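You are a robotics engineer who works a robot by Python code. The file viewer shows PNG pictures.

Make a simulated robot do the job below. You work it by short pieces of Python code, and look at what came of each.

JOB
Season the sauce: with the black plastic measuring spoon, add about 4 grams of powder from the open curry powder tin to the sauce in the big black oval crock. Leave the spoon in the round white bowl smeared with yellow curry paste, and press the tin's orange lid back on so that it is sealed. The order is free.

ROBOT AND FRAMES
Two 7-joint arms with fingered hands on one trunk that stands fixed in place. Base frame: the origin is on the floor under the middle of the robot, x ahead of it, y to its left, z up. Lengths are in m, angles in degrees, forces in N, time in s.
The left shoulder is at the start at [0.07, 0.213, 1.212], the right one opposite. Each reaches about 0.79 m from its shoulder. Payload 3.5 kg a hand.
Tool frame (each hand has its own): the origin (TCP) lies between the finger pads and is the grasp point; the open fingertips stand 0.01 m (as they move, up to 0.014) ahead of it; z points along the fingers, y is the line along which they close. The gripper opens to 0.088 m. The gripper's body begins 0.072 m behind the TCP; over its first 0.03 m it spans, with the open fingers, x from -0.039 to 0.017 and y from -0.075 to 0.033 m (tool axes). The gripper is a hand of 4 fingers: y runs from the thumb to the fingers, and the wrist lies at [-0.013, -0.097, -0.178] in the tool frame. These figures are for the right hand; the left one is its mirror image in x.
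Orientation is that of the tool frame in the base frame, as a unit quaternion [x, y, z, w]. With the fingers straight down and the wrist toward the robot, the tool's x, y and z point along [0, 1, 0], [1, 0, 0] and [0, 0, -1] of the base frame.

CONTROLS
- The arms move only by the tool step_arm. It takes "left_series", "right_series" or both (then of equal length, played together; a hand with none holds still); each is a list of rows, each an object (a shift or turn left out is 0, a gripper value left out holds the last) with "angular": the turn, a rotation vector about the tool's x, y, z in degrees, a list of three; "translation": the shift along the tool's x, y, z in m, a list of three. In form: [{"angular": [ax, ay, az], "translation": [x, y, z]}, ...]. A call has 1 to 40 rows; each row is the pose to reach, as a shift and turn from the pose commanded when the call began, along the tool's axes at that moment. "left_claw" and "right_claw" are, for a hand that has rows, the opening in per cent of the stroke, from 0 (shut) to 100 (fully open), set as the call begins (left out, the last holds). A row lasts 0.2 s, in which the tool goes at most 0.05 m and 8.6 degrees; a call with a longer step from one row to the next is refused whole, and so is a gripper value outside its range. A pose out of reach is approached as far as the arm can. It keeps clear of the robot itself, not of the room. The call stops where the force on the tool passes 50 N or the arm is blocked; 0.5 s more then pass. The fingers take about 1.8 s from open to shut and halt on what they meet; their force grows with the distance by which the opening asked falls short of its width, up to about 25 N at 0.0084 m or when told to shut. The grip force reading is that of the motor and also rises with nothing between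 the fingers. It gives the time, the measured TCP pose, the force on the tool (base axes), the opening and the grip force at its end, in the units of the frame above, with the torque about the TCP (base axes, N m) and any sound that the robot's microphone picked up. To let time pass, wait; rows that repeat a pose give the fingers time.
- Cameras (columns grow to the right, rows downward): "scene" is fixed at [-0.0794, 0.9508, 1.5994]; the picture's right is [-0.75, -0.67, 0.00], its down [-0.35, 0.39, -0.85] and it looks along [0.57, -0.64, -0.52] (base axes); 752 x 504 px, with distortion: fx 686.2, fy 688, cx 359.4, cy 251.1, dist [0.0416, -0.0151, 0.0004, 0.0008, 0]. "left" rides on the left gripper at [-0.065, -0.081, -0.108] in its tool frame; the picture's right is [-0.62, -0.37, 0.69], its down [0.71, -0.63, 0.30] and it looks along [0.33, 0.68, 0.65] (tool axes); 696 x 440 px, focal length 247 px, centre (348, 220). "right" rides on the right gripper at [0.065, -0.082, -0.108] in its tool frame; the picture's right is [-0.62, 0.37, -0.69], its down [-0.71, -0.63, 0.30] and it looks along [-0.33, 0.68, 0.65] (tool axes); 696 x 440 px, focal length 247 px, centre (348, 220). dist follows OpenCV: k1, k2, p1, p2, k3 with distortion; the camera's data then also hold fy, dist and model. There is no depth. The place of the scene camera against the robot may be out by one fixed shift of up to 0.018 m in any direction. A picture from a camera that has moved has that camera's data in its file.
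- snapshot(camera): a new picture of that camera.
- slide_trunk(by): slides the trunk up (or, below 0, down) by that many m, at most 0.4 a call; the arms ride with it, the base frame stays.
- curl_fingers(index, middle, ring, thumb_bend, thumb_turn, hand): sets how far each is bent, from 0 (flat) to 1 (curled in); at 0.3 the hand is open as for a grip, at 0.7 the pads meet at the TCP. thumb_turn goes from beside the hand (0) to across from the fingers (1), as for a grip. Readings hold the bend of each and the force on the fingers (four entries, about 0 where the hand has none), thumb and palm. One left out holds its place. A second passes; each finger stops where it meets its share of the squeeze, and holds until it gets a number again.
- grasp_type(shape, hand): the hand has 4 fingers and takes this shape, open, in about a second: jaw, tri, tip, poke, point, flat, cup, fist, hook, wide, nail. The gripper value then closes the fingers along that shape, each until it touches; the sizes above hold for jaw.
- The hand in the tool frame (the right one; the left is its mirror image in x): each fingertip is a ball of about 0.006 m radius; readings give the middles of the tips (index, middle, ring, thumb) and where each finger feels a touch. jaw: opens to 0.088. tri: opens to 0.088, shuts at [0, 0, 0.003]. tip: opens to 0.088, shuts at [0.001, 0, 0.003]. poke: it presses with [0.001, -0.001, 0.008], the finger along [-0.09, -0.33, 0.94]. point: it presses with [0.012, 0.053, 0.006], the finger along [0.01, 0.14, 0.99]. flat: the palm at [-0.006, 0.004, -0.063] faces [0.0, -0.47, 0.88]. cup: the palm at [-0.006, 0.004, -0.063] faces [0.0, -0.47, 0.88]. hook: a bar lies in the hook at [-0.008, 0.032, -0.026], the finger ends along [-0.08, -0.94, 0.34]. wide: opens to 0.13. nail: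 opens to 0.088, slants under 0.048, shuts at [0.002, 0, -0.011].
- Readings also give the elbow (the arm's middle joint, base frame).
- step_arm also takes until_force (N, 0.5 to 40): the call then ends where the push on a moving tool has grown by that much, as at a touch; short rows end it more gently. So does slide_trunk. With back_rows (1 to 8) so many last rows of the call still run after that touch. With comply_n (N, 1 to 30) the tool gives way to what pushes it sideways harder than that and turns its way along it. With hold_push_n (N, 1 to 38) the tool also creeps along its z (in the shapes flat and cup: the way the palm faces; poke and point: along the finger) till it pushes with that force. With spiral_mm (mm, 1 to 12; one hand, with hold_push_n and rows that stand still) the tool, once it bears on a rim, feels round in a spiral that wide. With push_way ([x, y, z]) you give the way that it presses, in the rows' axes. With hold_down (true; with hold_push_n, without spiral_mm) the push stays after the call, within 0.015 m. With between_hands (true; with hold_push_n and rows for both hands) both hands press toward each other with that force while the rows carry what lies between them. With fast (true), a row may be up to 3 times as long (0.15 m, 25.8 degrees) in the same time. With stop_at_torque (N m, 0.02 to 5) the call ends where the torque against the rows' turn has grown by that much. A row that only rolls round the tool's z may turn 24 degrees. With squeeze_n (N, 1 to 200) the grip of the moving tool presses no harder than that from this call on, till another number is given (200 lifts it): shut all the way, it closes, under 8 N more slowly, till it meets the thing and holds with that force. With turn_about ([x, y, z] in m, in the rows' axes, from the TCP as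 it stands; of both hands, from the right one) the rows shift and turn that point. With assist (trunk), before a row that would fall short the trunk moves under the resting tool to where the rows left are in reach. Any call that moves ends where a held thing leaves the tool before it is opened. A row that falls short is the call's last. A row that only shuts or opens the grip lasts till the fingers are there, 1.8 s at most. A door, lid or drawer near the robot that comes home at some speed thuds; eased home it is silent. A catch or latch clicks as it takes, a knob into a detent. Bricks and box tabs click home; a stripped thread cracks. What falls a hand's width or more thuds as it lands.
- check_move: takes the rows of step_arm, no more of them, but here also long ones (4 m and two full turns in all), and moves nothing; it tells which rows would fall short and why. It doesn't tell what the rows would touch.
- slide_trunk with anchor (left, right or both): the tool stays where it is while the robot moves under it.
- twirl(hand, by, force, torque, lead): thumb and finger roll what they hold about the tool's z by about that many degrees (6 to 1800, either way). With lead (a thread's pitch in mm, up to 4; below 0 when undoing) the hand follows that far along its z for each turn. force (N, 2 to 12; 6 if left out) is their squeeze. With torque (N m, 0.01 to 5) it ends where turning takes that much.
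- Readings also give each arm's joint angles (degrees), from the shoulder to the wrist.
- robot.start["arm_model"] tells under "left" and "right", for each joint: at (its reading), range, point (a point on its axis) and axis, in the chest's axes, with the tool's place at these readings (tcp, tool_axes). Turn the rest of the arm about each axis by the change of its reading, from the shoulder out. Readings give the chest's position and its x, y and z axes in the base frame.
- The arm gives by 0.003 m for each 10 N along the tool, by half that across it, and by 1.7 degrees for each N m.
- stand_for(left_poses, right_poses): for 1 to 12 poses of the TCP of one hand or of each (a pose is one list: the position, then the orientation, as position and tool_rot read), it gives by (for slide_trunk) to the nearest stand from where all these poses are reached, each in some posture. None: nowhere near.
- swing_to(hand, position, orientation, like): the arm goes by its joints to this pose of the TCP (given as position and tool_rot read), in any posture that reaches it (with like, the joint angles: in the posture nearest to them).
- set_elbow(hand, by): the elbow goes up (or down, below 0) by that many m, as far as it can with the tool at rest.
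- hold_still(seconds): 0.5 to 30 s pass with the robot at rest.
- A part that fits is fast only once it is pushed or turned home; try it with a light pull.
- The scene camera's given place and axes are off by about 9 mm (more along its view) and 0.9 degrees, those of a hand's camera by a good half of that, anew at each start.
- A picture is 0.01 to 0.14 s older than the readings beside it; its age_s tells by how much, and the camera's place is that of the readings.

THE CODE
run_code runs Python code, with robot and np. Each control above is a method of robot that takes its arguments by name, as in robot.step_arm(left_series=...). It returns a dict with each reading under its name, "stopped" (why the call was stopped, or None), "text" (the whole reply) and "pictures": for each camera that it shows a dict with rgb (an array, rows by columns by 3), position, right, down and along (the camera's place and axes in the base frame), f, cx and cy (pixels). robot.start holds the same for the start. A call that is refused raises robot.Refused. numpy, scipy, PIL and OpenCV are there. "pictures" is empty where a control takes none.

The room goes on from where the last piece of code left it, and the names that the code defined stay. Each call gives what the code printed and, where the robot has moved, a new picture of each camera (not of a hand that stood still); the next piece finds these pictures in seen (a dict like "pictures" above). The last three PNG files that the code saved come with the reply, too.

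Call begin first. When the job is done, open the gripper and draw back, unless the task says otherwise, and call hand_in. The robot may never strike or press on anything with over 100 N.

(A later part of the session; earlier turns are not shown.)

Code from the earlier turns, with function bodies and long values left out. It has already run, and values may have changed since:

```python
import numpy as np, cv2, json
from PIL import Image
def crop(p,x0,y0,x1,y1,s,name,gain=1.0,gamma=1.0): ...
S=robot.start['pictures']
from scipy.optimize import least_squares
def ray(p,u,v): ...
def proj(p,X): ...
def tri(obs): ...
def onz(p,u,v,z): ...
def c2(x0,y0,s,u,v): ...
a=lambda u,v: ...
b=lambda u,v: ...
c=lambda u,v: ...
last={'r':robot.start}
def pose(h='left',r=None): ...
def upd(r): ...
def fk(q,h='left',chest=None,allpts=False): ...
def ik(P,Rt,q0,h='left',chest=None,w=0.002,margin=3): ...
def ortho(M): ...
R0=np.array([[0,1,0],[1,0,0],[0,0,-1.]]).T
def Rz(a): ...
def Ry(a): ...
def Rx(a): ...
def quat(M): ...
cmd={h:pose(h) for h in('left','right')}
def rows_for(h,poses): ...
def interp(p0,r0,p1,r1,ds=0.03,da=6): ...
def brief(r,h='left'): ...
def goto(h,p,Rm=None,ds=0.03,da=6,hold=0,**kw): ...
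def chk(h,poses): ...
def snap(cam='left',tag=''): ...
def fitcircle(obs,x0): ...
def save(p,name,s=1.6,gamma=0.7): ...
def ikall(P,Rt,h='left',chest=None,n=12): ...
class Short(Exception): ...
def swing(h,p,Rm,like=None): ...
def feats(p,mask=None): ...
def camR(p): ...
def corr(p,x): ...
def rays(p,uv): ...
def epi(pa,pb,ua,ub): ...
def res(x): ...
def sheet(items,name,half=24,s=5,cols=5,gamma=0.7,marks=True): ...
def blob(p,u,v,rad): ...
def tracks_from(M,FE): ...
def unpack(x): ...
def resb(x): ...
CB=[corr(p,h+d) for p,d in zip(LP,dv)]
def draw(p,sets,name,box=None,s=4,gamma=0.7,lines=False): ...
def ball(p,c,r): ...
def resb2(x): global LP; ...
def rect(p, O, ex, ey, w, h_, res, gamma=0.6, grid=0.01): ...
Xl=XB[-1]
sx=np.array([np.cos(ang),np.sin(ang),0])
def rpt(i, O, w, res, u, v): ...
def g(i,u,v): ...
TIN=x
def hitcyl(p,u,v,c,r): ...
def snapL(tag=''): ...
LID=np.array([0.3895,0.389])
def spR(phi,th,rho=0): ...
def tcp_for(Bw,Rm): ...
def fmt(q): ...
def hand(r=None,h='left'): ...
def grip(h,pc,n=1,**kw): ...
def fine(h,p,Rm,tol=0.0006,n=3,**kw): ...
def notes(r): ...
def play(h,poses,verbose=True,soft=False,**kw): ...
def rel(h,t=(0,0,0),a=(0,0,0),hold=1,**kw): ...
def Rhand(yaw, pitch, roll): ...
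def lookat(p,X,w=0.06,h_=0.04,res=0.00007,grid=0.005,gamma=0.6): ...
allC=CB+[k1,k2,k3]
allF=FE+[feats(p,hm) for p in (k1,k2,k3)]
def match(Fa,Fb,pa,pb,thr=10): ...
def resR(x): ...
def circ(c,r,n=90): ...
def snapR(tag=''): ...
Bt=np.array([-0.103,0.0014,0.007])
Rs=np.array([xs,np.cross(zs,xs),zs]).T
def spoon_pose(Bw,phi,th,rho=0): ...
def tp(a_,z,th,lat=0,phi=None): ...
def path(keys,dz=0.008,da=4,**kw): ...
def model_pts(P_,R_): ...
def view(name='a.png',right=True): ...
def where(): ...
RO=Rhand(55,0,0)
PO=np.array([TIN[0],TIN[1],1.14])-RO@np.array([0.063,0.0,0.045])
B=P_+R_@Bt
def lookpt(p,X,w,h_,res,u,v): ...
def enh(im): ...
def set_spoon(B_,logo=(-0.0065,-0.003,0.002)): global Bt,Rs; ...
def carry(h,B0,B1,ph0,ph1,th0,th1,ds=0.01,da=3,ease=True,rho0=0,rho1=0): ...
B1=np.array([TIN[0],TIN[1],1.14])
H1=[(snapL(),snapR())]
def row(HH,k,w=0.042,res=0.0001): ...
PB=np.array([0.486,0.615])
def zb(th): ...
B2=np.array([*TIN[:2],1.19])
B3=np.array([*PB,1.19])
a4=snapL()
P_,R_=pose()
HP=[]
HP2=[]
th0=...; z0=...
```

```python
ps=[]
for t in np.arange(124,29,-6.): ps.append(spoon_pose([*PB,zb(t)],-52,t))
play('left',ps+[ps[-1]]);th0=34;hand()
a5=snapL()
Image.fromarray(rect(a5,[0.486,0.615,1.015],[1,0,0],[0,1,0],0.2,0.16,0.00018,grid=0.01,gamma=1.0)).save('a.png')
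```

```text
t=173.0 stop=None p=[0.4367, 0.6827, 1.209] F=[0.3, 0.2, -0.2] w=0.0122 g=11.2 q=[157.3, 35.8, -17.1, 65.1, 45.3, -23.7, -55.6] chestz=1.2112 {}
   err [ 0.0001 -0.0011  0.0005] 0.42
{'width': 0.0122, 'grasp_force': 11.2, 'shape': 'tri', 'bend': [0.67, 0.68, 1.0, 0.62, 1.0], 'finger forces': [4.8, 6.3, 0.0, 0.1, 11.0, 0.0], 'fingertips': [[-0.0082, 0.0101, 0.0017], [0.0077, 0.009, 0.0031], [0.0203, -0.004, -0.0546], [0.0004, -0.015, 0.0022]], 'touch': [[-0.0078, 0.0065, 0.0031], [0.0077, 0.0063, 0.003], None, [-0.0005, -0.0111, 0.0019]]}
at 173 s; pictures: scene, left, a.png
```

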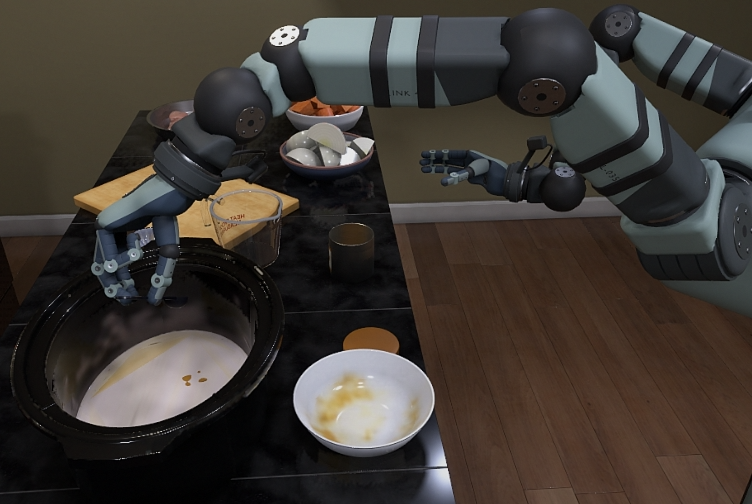

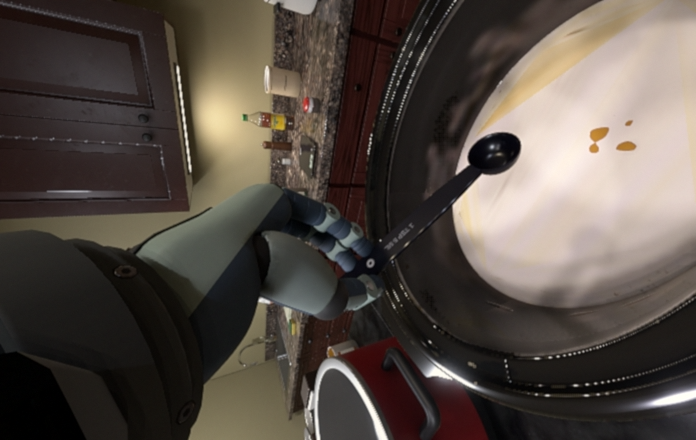

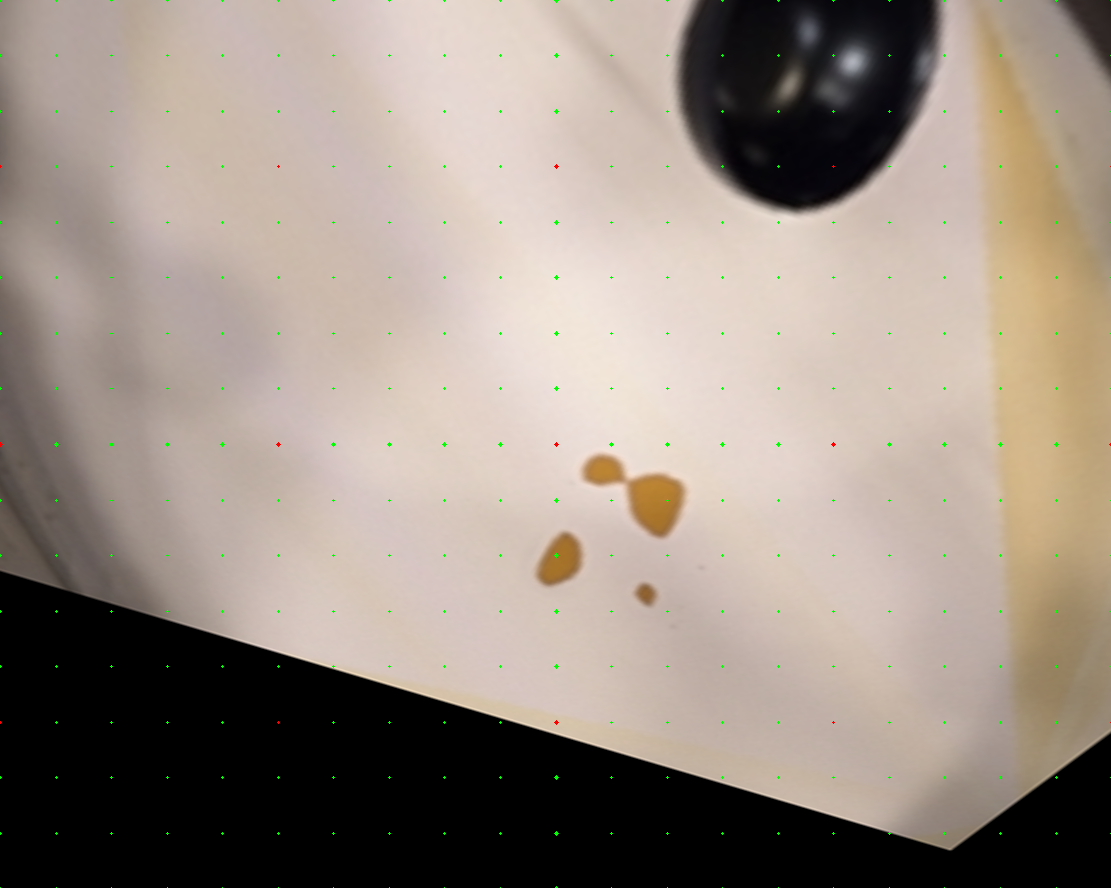

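```python
def ymask(im):
    f=im.astype(np.float32);return ((f[...,0]-f[...,2])/(f.sum(2)+1)>0.135)&(f[...,0]>70)
def hull(views,res=0.0005):
    # views: (pic, spoon R (world), bowl centre (world))
    g=np.arange(-0.02,0.0201,res);zz=np.arange(res/2,0.02,res)
    X=np.stack(np.meshgrid(g,g,-zz,indexing='ij'),-1).reshape(-1,3);keep=np.ones(len(X),bool)
    for p,Rw,Bw_,m in views:
        uv=proj(p,Bw_+X@Rw.T).astype(np.float32).reshape(len(g),-1,2)
        val=cv2.remap(m.astype(np.float32),uv[...,0],uv[...,1],cv2.INTER_LINEAR,borderValue=1).ravel()
        keep&=val>0.5
    return keep.reshape(len(g),len(g),len(zz)),res
old=np.array([-0.102,0.003,0.0165])
cs=[((230,603),(178,145)),((643-420,608),(598-420,143)),((1043-840,647),(1022-840,190))]
views=[];ims=[]
for (pl,pr),(cr,cl) in zip(H1,cs):
    P_,R_=pl['tcp'];Bm=P_+R_@old
    Xb,e=tri([lookpt(pr,Bm,.042,.042,.0001,cr[0],cr[1]-420),lookpt(pl,Bm,.042,.042,.0001,*cl)])
    Rw=R_@Rs;print(R_.T@(Xb-P_),e)
    a_=np.linspace(0,2*np.pi,60);rimp=Xb+0.0129*(np.outer(np.cos(a_),Rw[:,0])+np.outer(np.sin(a_),Rw[:,1]))
    for p in (pl,pr):
        m=ymask(p['rgb']);u,v=proj(p,Xb)[0]
        n,lab=cv2.connectedComponents(m.astype(np.uint8));uu,vv=proj(p,Xb+[0,0,0.005])[0];m=lab==lab[int(vv),int(uu)]
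        hemi=Xb+np.vstack([0.0129*(np.cos(b_)*(np.outer(np.cos(a_),Rw[:,0])+np.outer(np.sin(a_),Rw[:,1]))+np.sin(b_)*Rw[:,2]) for b_ in(0,0.5,1.1)])
        hb=np.zeros(m.shape,np.uint8);cv2.fillConvexPoly(hb,cv2.convexHull(np.round(proj(p,hemi)).astype(np.int32)),1)
        views.append((p,Rw,Xb,(m|(hb>0)) if p is pr else m))
        cont=np.vstack(cv2.findContours(m.astype(np.uint8),cv2.RETR_EXTERNAL,cv2.CHAIN_APPROX_NONE)[0])[:,0]
        ims.append(draw(p,[(proj(p,rimp),(0,255,0)),(cont,(255,0,0))],None,(int(u)-40,int(v)-45,int(u)+40,int(v)+35),5))
K,res_=hull(views);print('hull ml',K.sum()*res_**3*1e6,(K.sum((0,1))*res_**2*1e4).round(1)[::2])
hmap=cv2.resize((K.sum(2)*8).astype(np.uint8),(400,400),interpolation=cv2.INTER_NEAREST)
Image.fromarray(np.vstack([np.hstack(ims[0::2]),np.hstack(ims[1::2]),np.hstack([np.repeat(hmap[...,None],3,2)]*3)])).save('a.png')
```

```text
[-0.1015  0.0077  0.0127] [0.0014 0.0014]
[-0.1018  0.0092  0.0135] [0.0011 0.0011]
[-0.1012  0.0079  0.0181] [0.0002 0.0002]
hull ml 4.8425 [5.7 3.3 3.9 5.3 5.6 5.3 5.  4.6 4.2 3.5 2.3 1.3 0.3 0.  0.  0.  0.  0.  0.  0. ]
at 173 s; pictures: a.png
```

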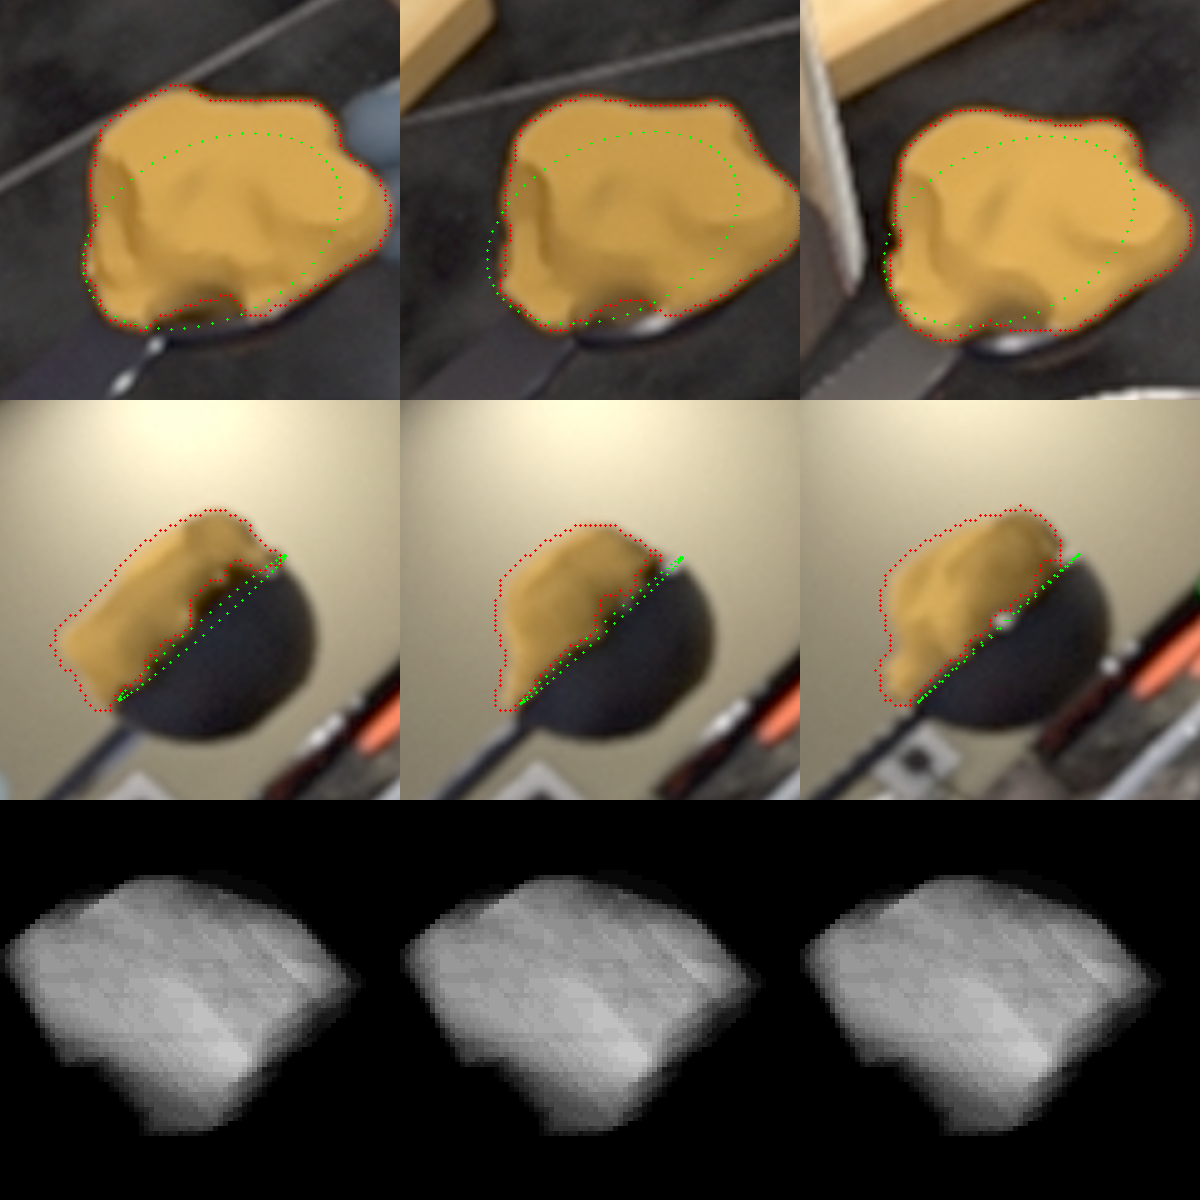

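```python
play('left',carry('left',[*PB,1.15],[*PB,1.20],-52,-52,34,15,ds=0.02,da=6,ease=False)+carry('left',[*PB,1.20],[*TIN[:2],1.19],-52,-70,15,0,ds=0.035,da=6)+carry('left',[*TIN[:2],1.19],B1,-70,-112,0,0,ds=0.02,da=6))
goto('right',PO,RO,ds=0.04,da=8,hold=1)
a6=snapL();b6=snapR();hand()
P_,R_=pose();B=P_+R_@Bt
Image.fromarray(np.hstack([lookat(a6,B,0.05,0.05),lookat(b6,B,0.05,0.05)])).save('a.png')
Image.fromarray(rect(a6,[*TIN[:2],1.003],[1,0,0],[0,1,0],0.09,0.09,0.00012,grid=0.005)).save('b.png')
```

```text
NOTE ['stopped in row 27 (left hand): the held thing left the tool; the commanded pose is now the measured one']
  !! off 0.0287 13.13 stopped in row 27 (left hand): the held thing left the tool; the commanded pose is now the measured one
t=178.6 stop=stopped in row 27 (left hand): the held thing left the tool; the commanded pose is now the measured one p=[0.5635, 0.3518, 1.1554] F=[-0.4, 0.4, 0.1] w=0.0 g=0.1 q=[145.8, 51.8, 37.6, 84.5, 47.1, -25.4, -62.0] chestz=1.2119 {}
Traceback (most recent call last):
  File "code51", line 2, in <module>
    play('left',carry('left',[*PB,1.15],[*PB,1.20],-52,-52,34,15,ds=0.02,da=6,ease=False)+carry('left',[*PB,1.20],[*TIN[:2],1.19],-52,-70,15,0,ds=0.035,da=6)+carry('left',[*TIN[:2],1.19],B1,-70,-112,0,0,ds=0.02,da=6))
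    ~~~~^^^^^^^^^^^^^^^^^^^^^^^^^^^^^^^^^^^^^^^^^^^^^^^^^^^^^^^^^^^^^^^^^^^^^^^^^^^^^^^^^^^^^^^^^^^^^^^^^^^^^^^^^^^^^^^^^^^^^^^^^^^^^^^^^^^^^^^^^^^^^^^^^^^^^^^^^^^^^^^^^^^^^^^^^^^^^^^^^^^^^^^^^^^^^^^^^^^^^^^^^^^^^^^^^
  File "code27", line 15, in play
    if not soft: raise Short()
                 ^^^^^^^^^^^^^
Short
at 179 s; pictures: scene, right, left
```

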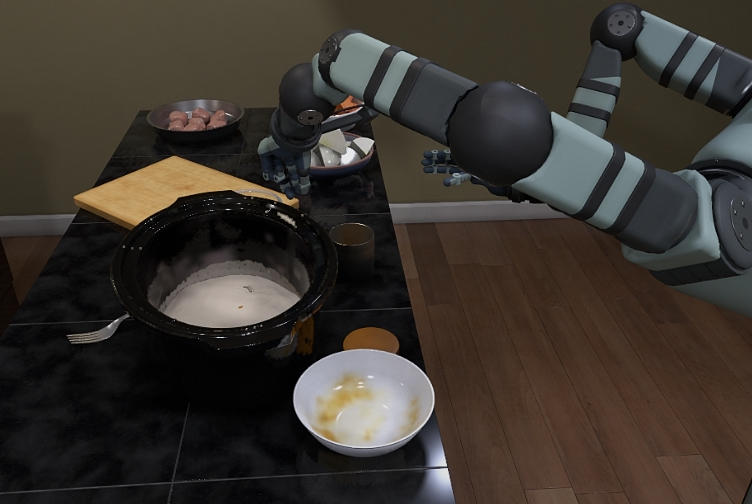

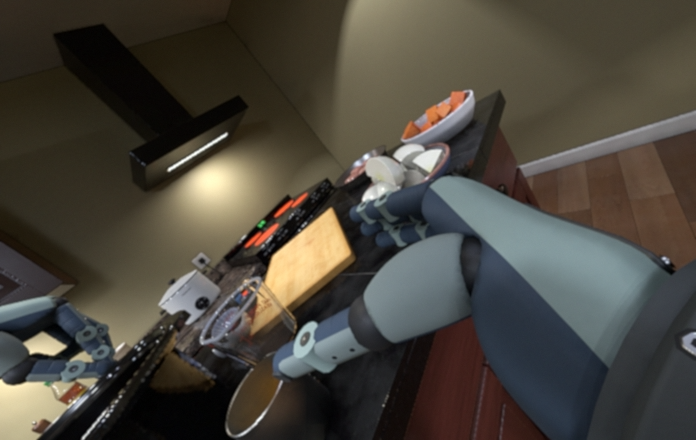

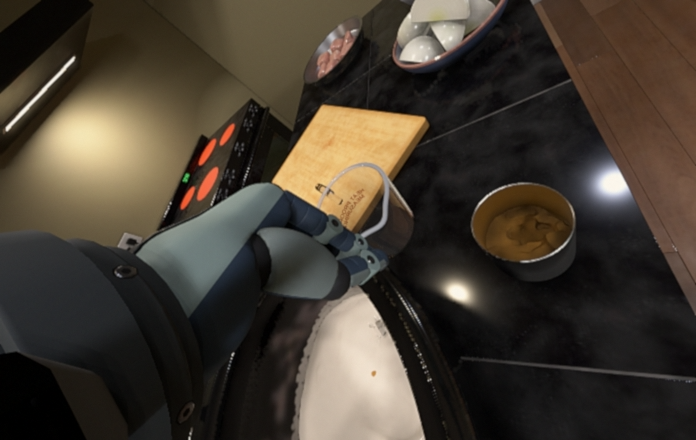

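```python
print(last['r']['text'])
m_l=snapL();m_r=snapR();m_s=snap('scene')
crop(m_s,40,120,400,420,3.6,'a.png',gamma=0.55)
crop(m_l,220,120,600,440,3.2,'b.png',gamma=0.55)
crop(m_r,0,260,340,440,3.6,'c.png',gamma=0.5)
```

```text
time: 178.6
left_position: [0.5635, 0.3518, 1.1554]
left_tool_rot: [0.779, 0.625, -0.037, 0.038]
left_force: [-0.4, 0.4, 0.1]
left_moment: [0.0, 0.02, 0.04]
left_width: 0.0
left_grasp_force: 0.1
left_shape: tri
left_bend: [0.71, 0.71, 0.95, 0.72, 0.95]
left_finger forces: [0.1, 0.0, 0.0, 0.0, 0.0, 0.0]
left_fingertips: [[-0.007, 0.002, 0.0031], [0.0065, 0.0011, 0.0034], [0.0208, -0.0067, -0.0474], [-0.0115, -0.0044, 0.001]]
left_joint angles: [145.8, 51.8, 37.6, 84.5, 47.1, -25.4, -62.0]
left_elbow: [0.2002, 0.4349, 1.3607]
right_position: [0.4947, 0.098, 1.1244]
right_tool_rot: [0.626, 0.328, 0.627, -0.327]
right_force: [-0.1, -0.1, -0.1]
right_moment: [0.0, -0.01, 0.0]
right_width: 0.0879
right_grasp_force: 0.0
right_shape: jaw
right_bend: [0.3, 0.3, 0.3, 0.3, 0.97]
right_finger forces: [0.0, 0.0, 0.0, 0.0, 0.1, 0.0]
right_fingertips: [[0.0054, 0.0499, 0.0023], [-0.0087, 0.0495, 0.0029], [-0.0229, 0.0495, 0.0003], [-0.0004, -0.0504, 0.0003]]
right_joint angles: [113.9, -2.4, 37.0, 118.8, -47.8, 90.9, 9.7]
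right_elbow: [0.3493, -0.1849, 1.3092]
left joints allow a turn about the tool's z of: [80.0, -100.0]
trunk travel left (down, up): [-0.774, 0.066]
chest position: [0.0009, 0.004, 1.2119]
chest axes: [[1.0, -0.0001, -0.0005], [0.0001, 1.0, -0.0023], [0.0005, 0.0023, 1.0]]
stopped in row 27 (left hand): the held thing left the tool; the commanded pose is now the measured one
at 181 s; pictures: a.png, b.png, c.png
```

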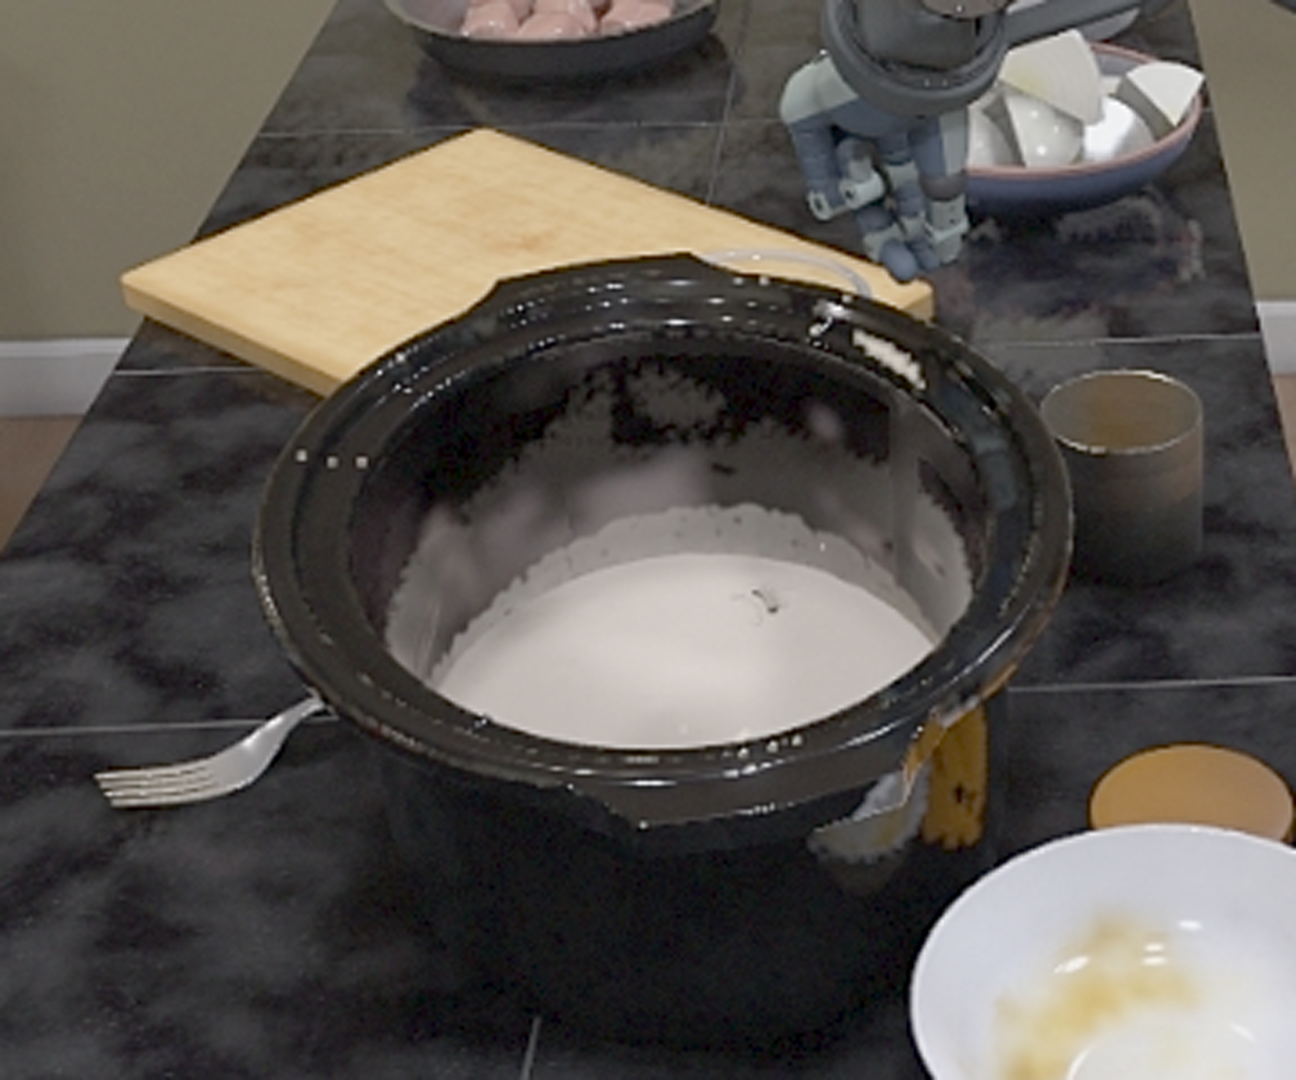

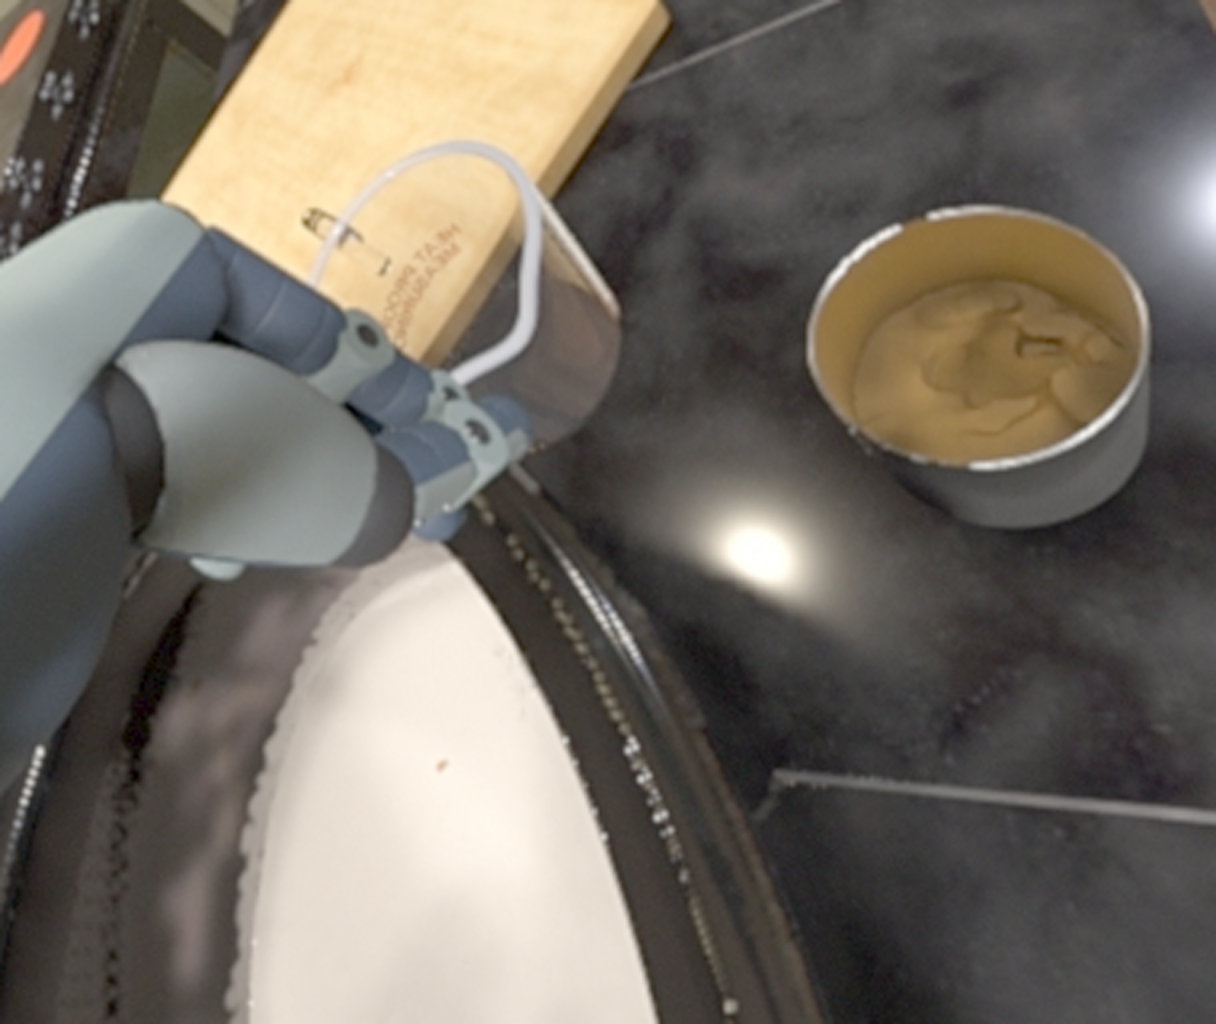

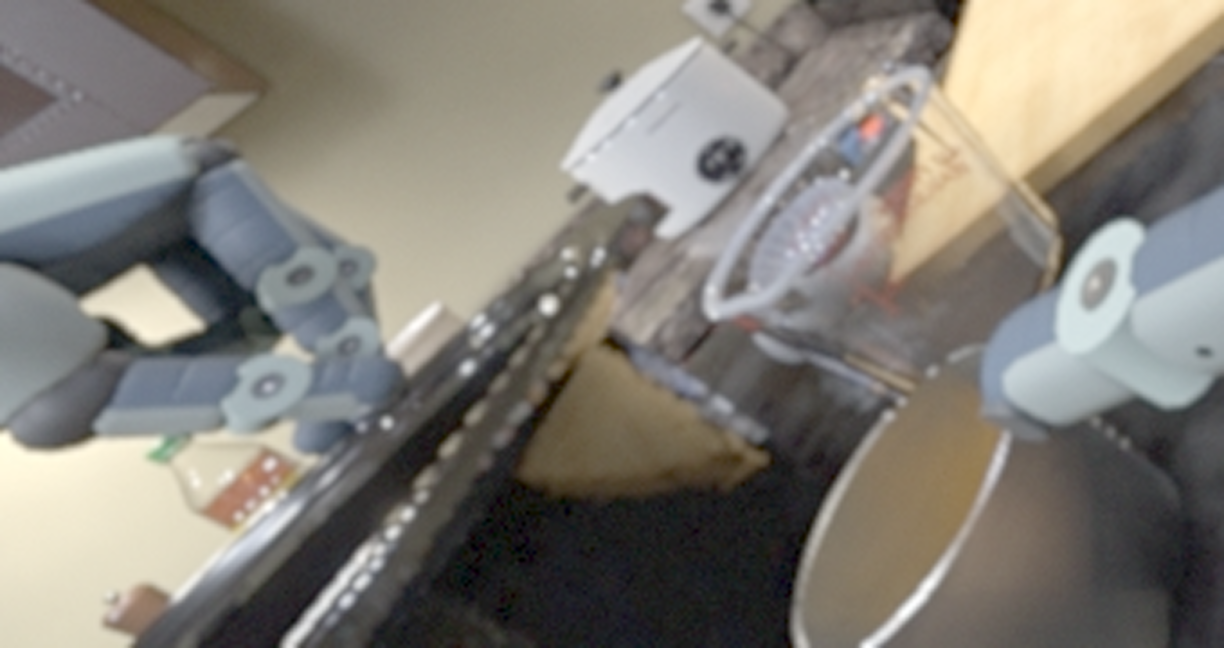

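```python
cmd['left']=pose();P_,R_=pose()
goto('left',P_+[0,0,0.11],R_,ds=0.02,until_force=5)
r=upd(robot.grasp_type(shape='jaw',hand='left'))
goto('left',[0.55,0.45,1.27],Rz(5)@R0,hold=2); m1=snapL()
goto('left',[0.56,0.58,1.27],Rz(15)@R0,hold=2); m2=snapL(); m_s=snap('scene')
save(m1,'a.png',s=2);save(m2,'b.png',s=2)
```

```text
t=188.0 stop=None p=[0.5678, 0.3526, 1.2629] F=[-0.3, -0.3, -0.1] w=0.0 g=11.3 q=[151.7, 39.3, 35.0, 67.5, 53.4, -42.8, -65.0] chestz=1.2118 {}
   err [ 0.0043  0.0008 -0.0025] 0.3
t=190.5 stop=None p=[0.5554, 0.4504, 1.2679] F=[0.1, 0.4, -0.1] w=0.081 g=0.1 q=[154.8, 38.5, 25.0, 61.4, 58.0, -37.5, -64.5] chestz=1.2118 {}
   err [ 0.0054  0.0004 -0.0021] 0.25
t=193.1 stop=None p=[0.564, 0.5779, 1.2697] F=[-0.9, 0.1, 0.1] w=0.081 g=0.1 q=[132.5, 33.7, 1.6, 18.0, 36.7, -68.4, -57.0] chestz=1.2104 {}
   err [ 0.004  -0.0021 -0.0003] 0.33
at 193 s; pictures: scene, right, left, a.png, b.png
```

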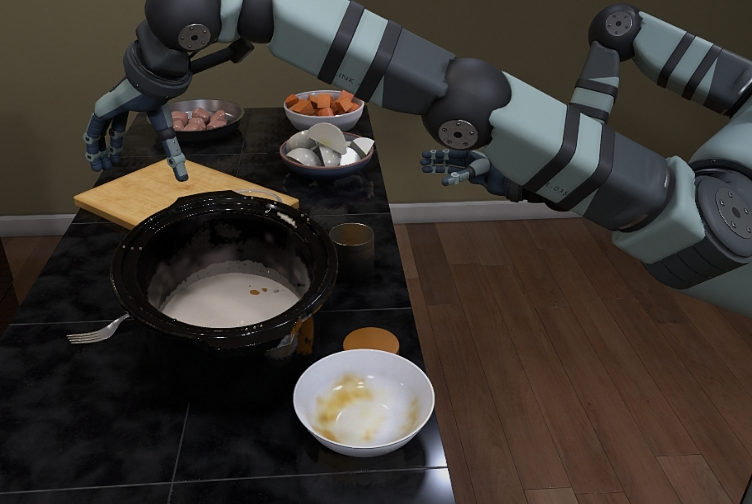

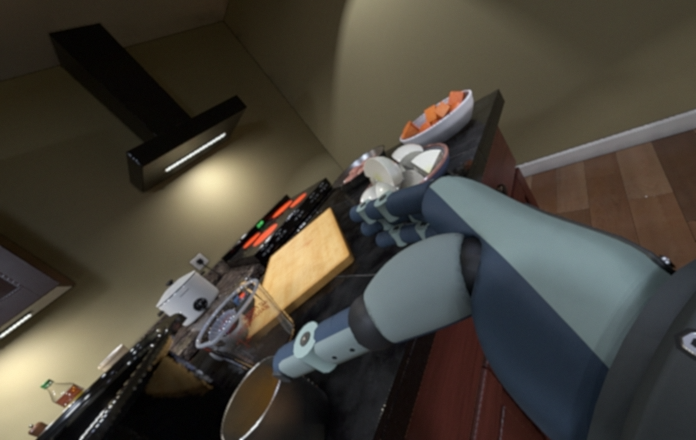

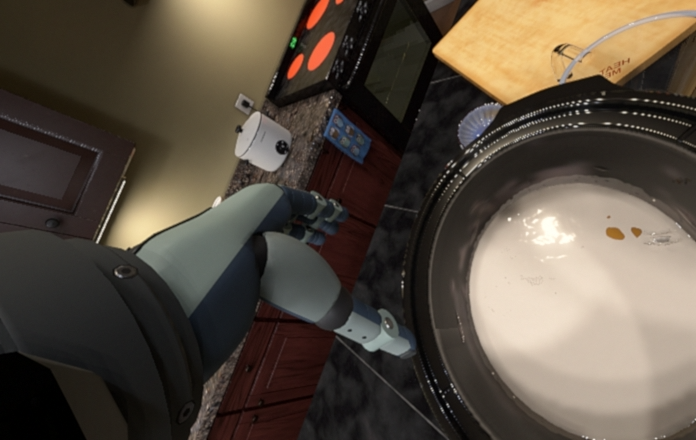

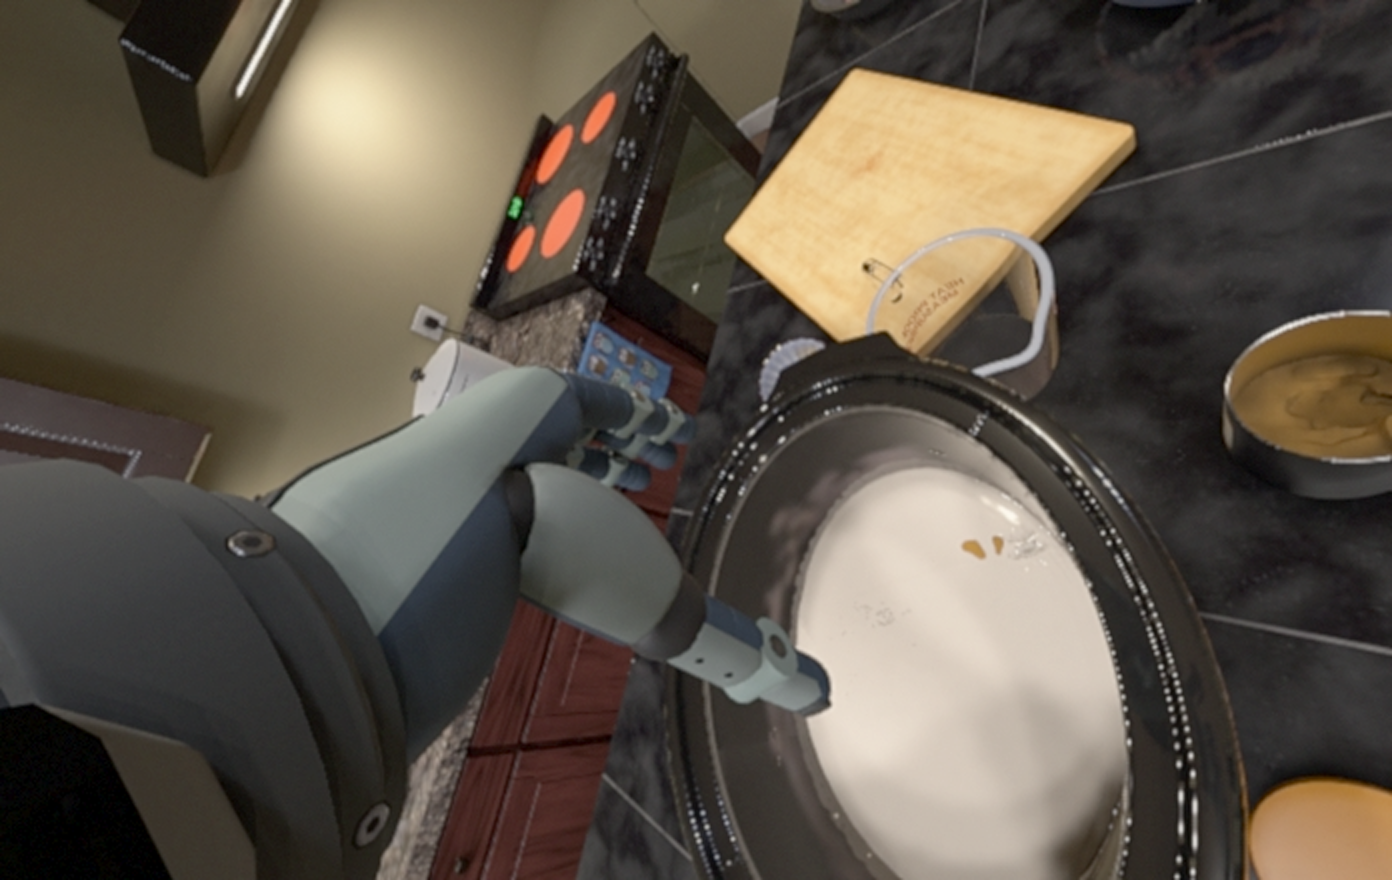

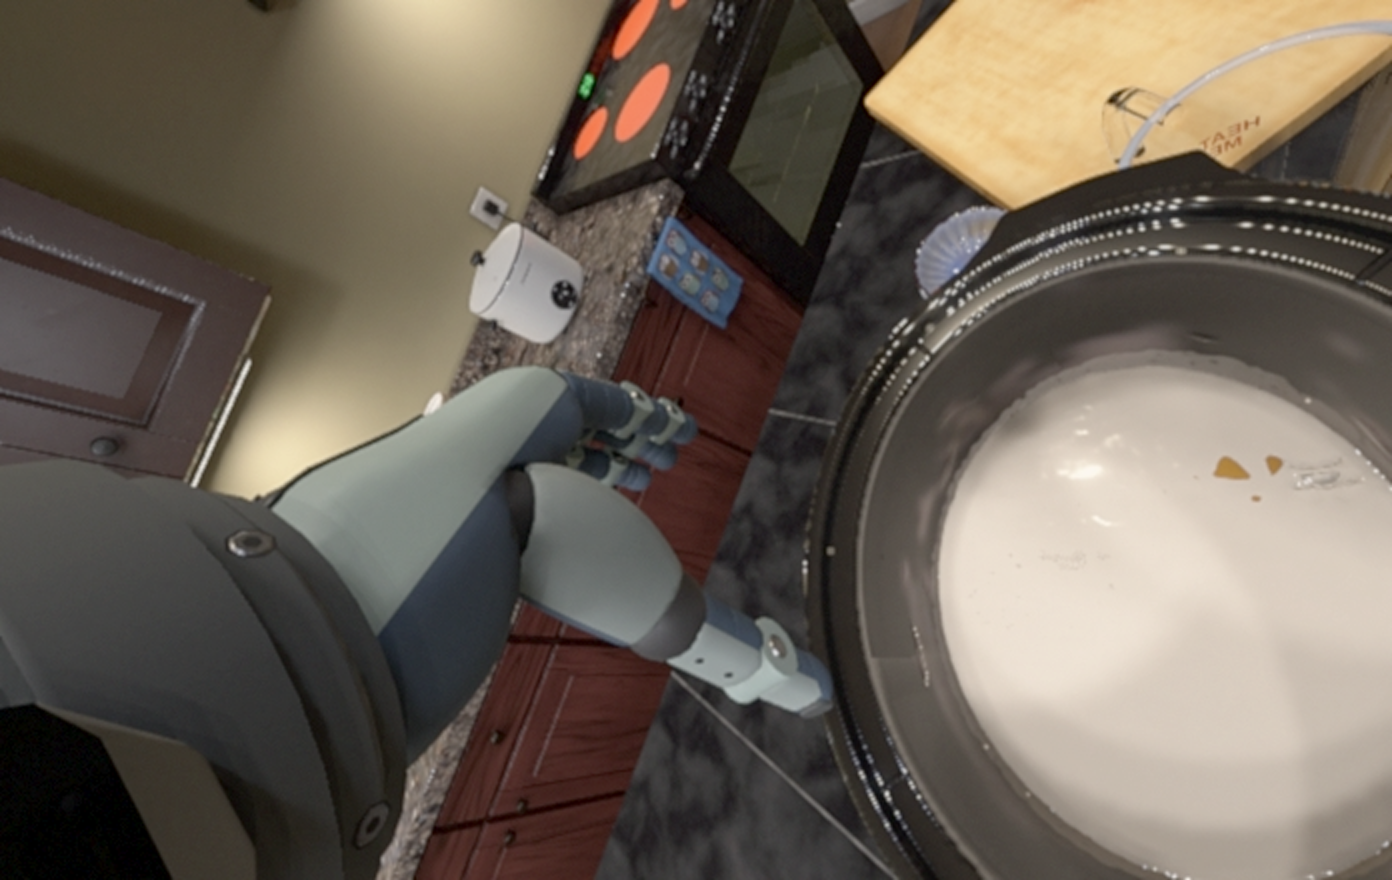

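```python
ims=[]
for z in (1.015,1.13):
    ims.append(np.hstack([rect(k,[0.55,0.48,z],[1,0,0],[0,1,0],0.40,0.40,0.0006,grid=0.02,gamma=(1.0 if z<1.1 else 0.5)) for k in (m1,m2)]))
Image.fromarray(np.vstack(ims)).save('a.png')
print(m1['position'],m2['position'])
print('mark1',tri([(m1,1025/2,548/2),(m2,1320/2,473/2)]),'mark2',tri([(m1,880/2,614/2),(m2,1065/2,560/2)]),'powder',tri([(m1,976/2,548/2),(m2,1231/2,468/2)]))
print('handle corner',tri([(m1,884/2,333/2),(m2,1200/2,153/2)]),tri([(m1,783/2,372/2),(m2,1010/2,210/2)]))
print('fork tips before',tri([(CB[8],563/1.6,285/1.6),(CB[7],597/1.6,125/1.6),(CB[6],544/1.6,228/1.6)]),'end',tri([(CB[8],591/1.6,414/1.6),(CB[7],621/1.6,301/1.6),(CB[4],581/1.6,436/1.6)]))
# scene calibration
FS=feats(S['scene'])
Ms=[(j,match(FS,allF[j],S['scene'],allC[j],thr=12)) for j in range(len(allC))];Ms=[m for m in Ms if m[1]];print(sum(len(m[1][0]) for m in Ms))
sc=S['scene']
pts=[(Xl,a(575,234)[1:]),(Xl+0.0965*sx,a(487,147)[1:]),(TIN[:3],a(966,338)[1:]),(np.array([*LID,0.991]),(370.7,340.5)),(Xl-0.0505*sx,a(628,291)[1:])]
tile=tri([(CB[8],624/1.6,391/1.6),(CB[3],633/1.6,441/1.6),(CB[2],641/1.6,458/1.6)]);print(tile)
for X,uv in pts: print(proj(sc,X)[0]-uv)
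```

```text
[0.4738 0.3749 1.3864] [0.4968 0.4894 1.3885]
mark1 (array([0.5651, 0.4022, 1.015 ]), array([0.001, 0.001])) mark2 (array([0.5786, 0.5164, 0.9964]), array([0.0072, 0.0072])) powder (array([0.5825, 0.4258, 1.0119]), array([0.0005, 0.0005]))
handle corner (array([0.6845, 0.3716, 1.1245]), array([0.0003, 0.0003])) (array([0.7181, 0.436 , 1.1298]), array([0.0019, 0.0019]))
fork tips before (array([0.7347, 0.6362, 0.9892]), array([0.0005, 0.0012, 0.0017])) end (array([0.5903, 0.5139, 0.9814]), array([0.0009, 0.0005, 0.0014]))
256
(array([0.6264, 0.487 , 0.9752]), array([0.0004, 0.0003, 0.0001]))
[7.2006 3.7465]
[6.9704 2.0034]
[6.6796 4.0362]
[ 6.2929 10.4488]
[6.7654 3.0439]
at 193 s; pictures: a.png
```

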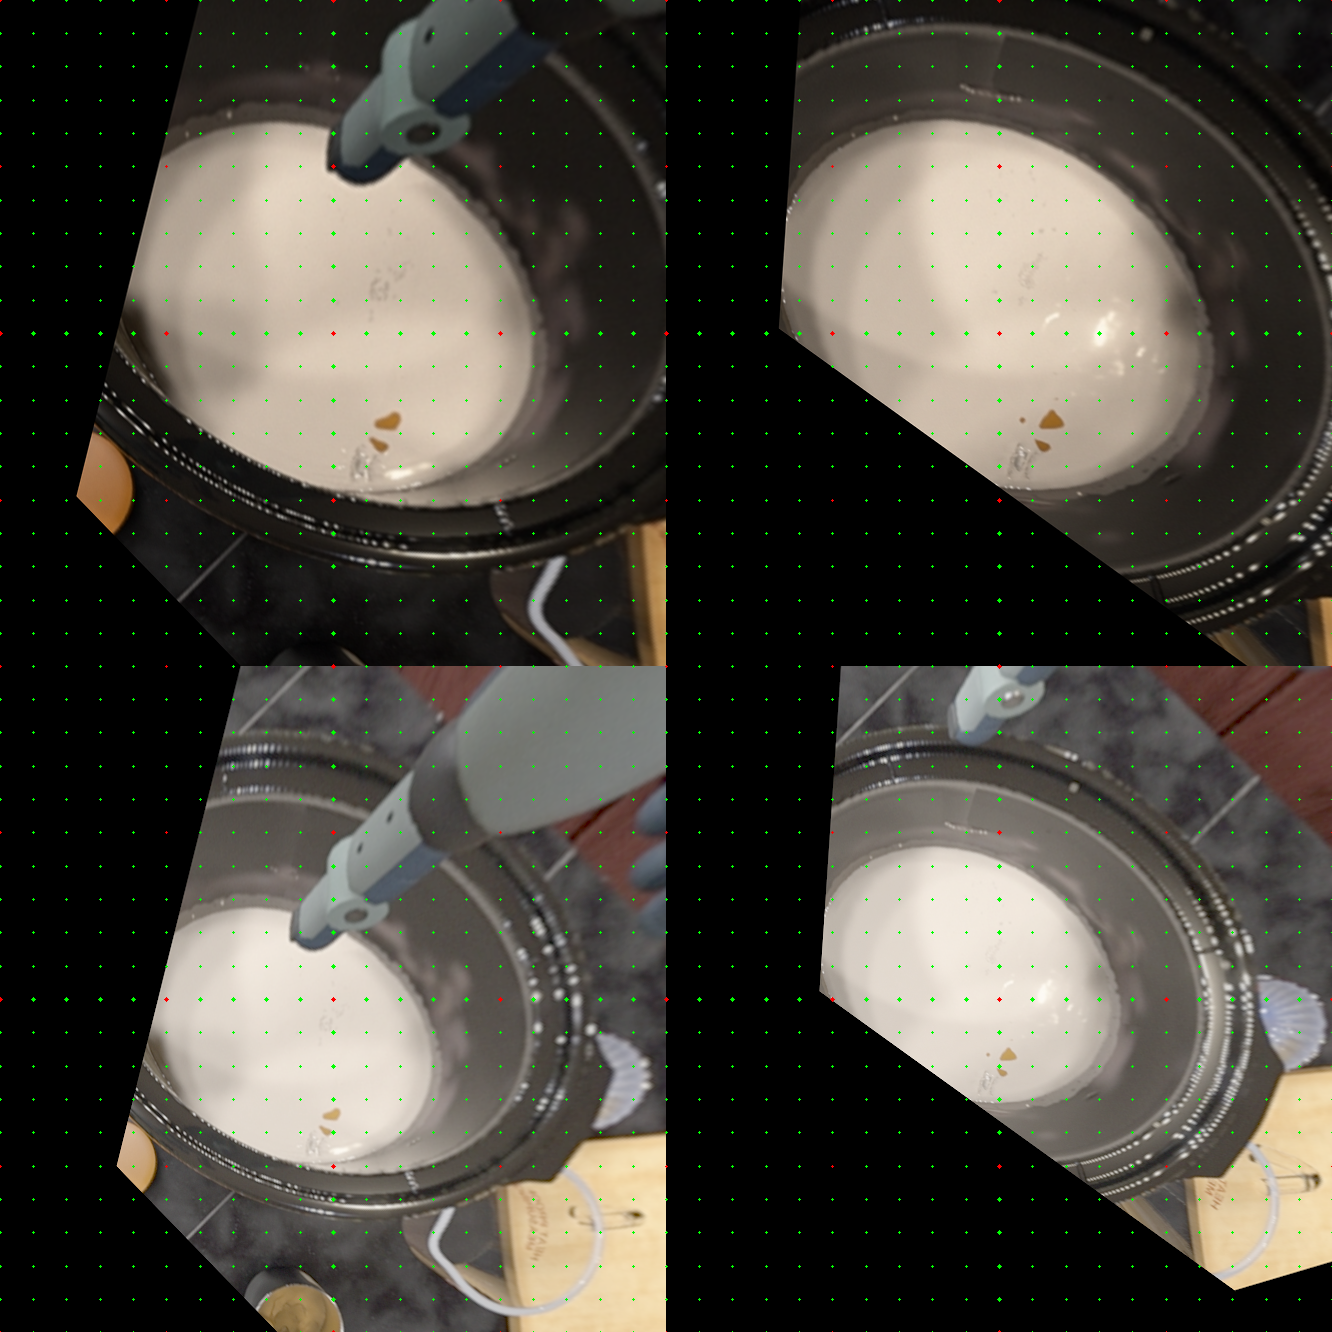

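```python
pts+= [(np.array([0.6845,0.3716,1.1245]),c2(40,120,3.6,688,253)),(np.array([0.7181,0.436,1.128]),c2(40,120,3.6,499,281))]
def resS(x):
    p=corr(sc,x)
    return np.concatenate([epi(p,allC[j],*m)*0.7 for j,m in Ms]+[(proj(p,X)[0]-uv)*1.0 for X,uv in pts]+[x[:3]/0.012*0.4,x[3:]/0.015*0.4])
s=least_squares(resS,np.zeros(6),loss='soft_l1',f_scale=0.7,x_scale=0.01);s=least_squares(resS,s.x,loss='cauchy',f_scale=0.6,x_scale=0.01);xS=s.x;print(xS[:3],np.degrees(xS[3:]),[np.round(proj(corr(sc,xS),X)[0]-uv,1) for X,uv in pts])
def snapS(tag=''): return corr(snap('scene',tag),xS)
ms=corr(m_s,xS)
print('fork tips now',onz(ms,*c2(40,120,3.6,102,790),0.989),'neck',onz(ms,*c2(40,120,3.6,318,703),0.992))
Image.fromarray(np.vstack([np.hstack([rect(k,[0.60,0.52,0.98],[1,0,0],[0,1,0],0.5,0.5,0.00075,grid=0.05) for k in (CB[8],ms)]),np.hstack([rect(k,[0.52,0.57,1.13],[1,0,0],[0,1,0],0.5,0.5,0.00075,grid=0.05,gamma=0.5) for k in (corr(sc,xS),ms)])])).save('a.png')
```

```text
[ 0.0015 -0.0188 -0.0053] [-1.3257  0.4894  0.3654] [array([0.4, 0.3]), array([-0.1, -2. ]), array([-0.2,  0. ]), array([-0.2,  7.1]), array([ 0., -0.]), array([1. , 1.5]), array([ 5.1, -0. ])]
fork tips now [0.7241 0.6517 0.989 ] neck [0.7045 0.5679 0.992 ]
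at 193 s; pictures: a.png
```

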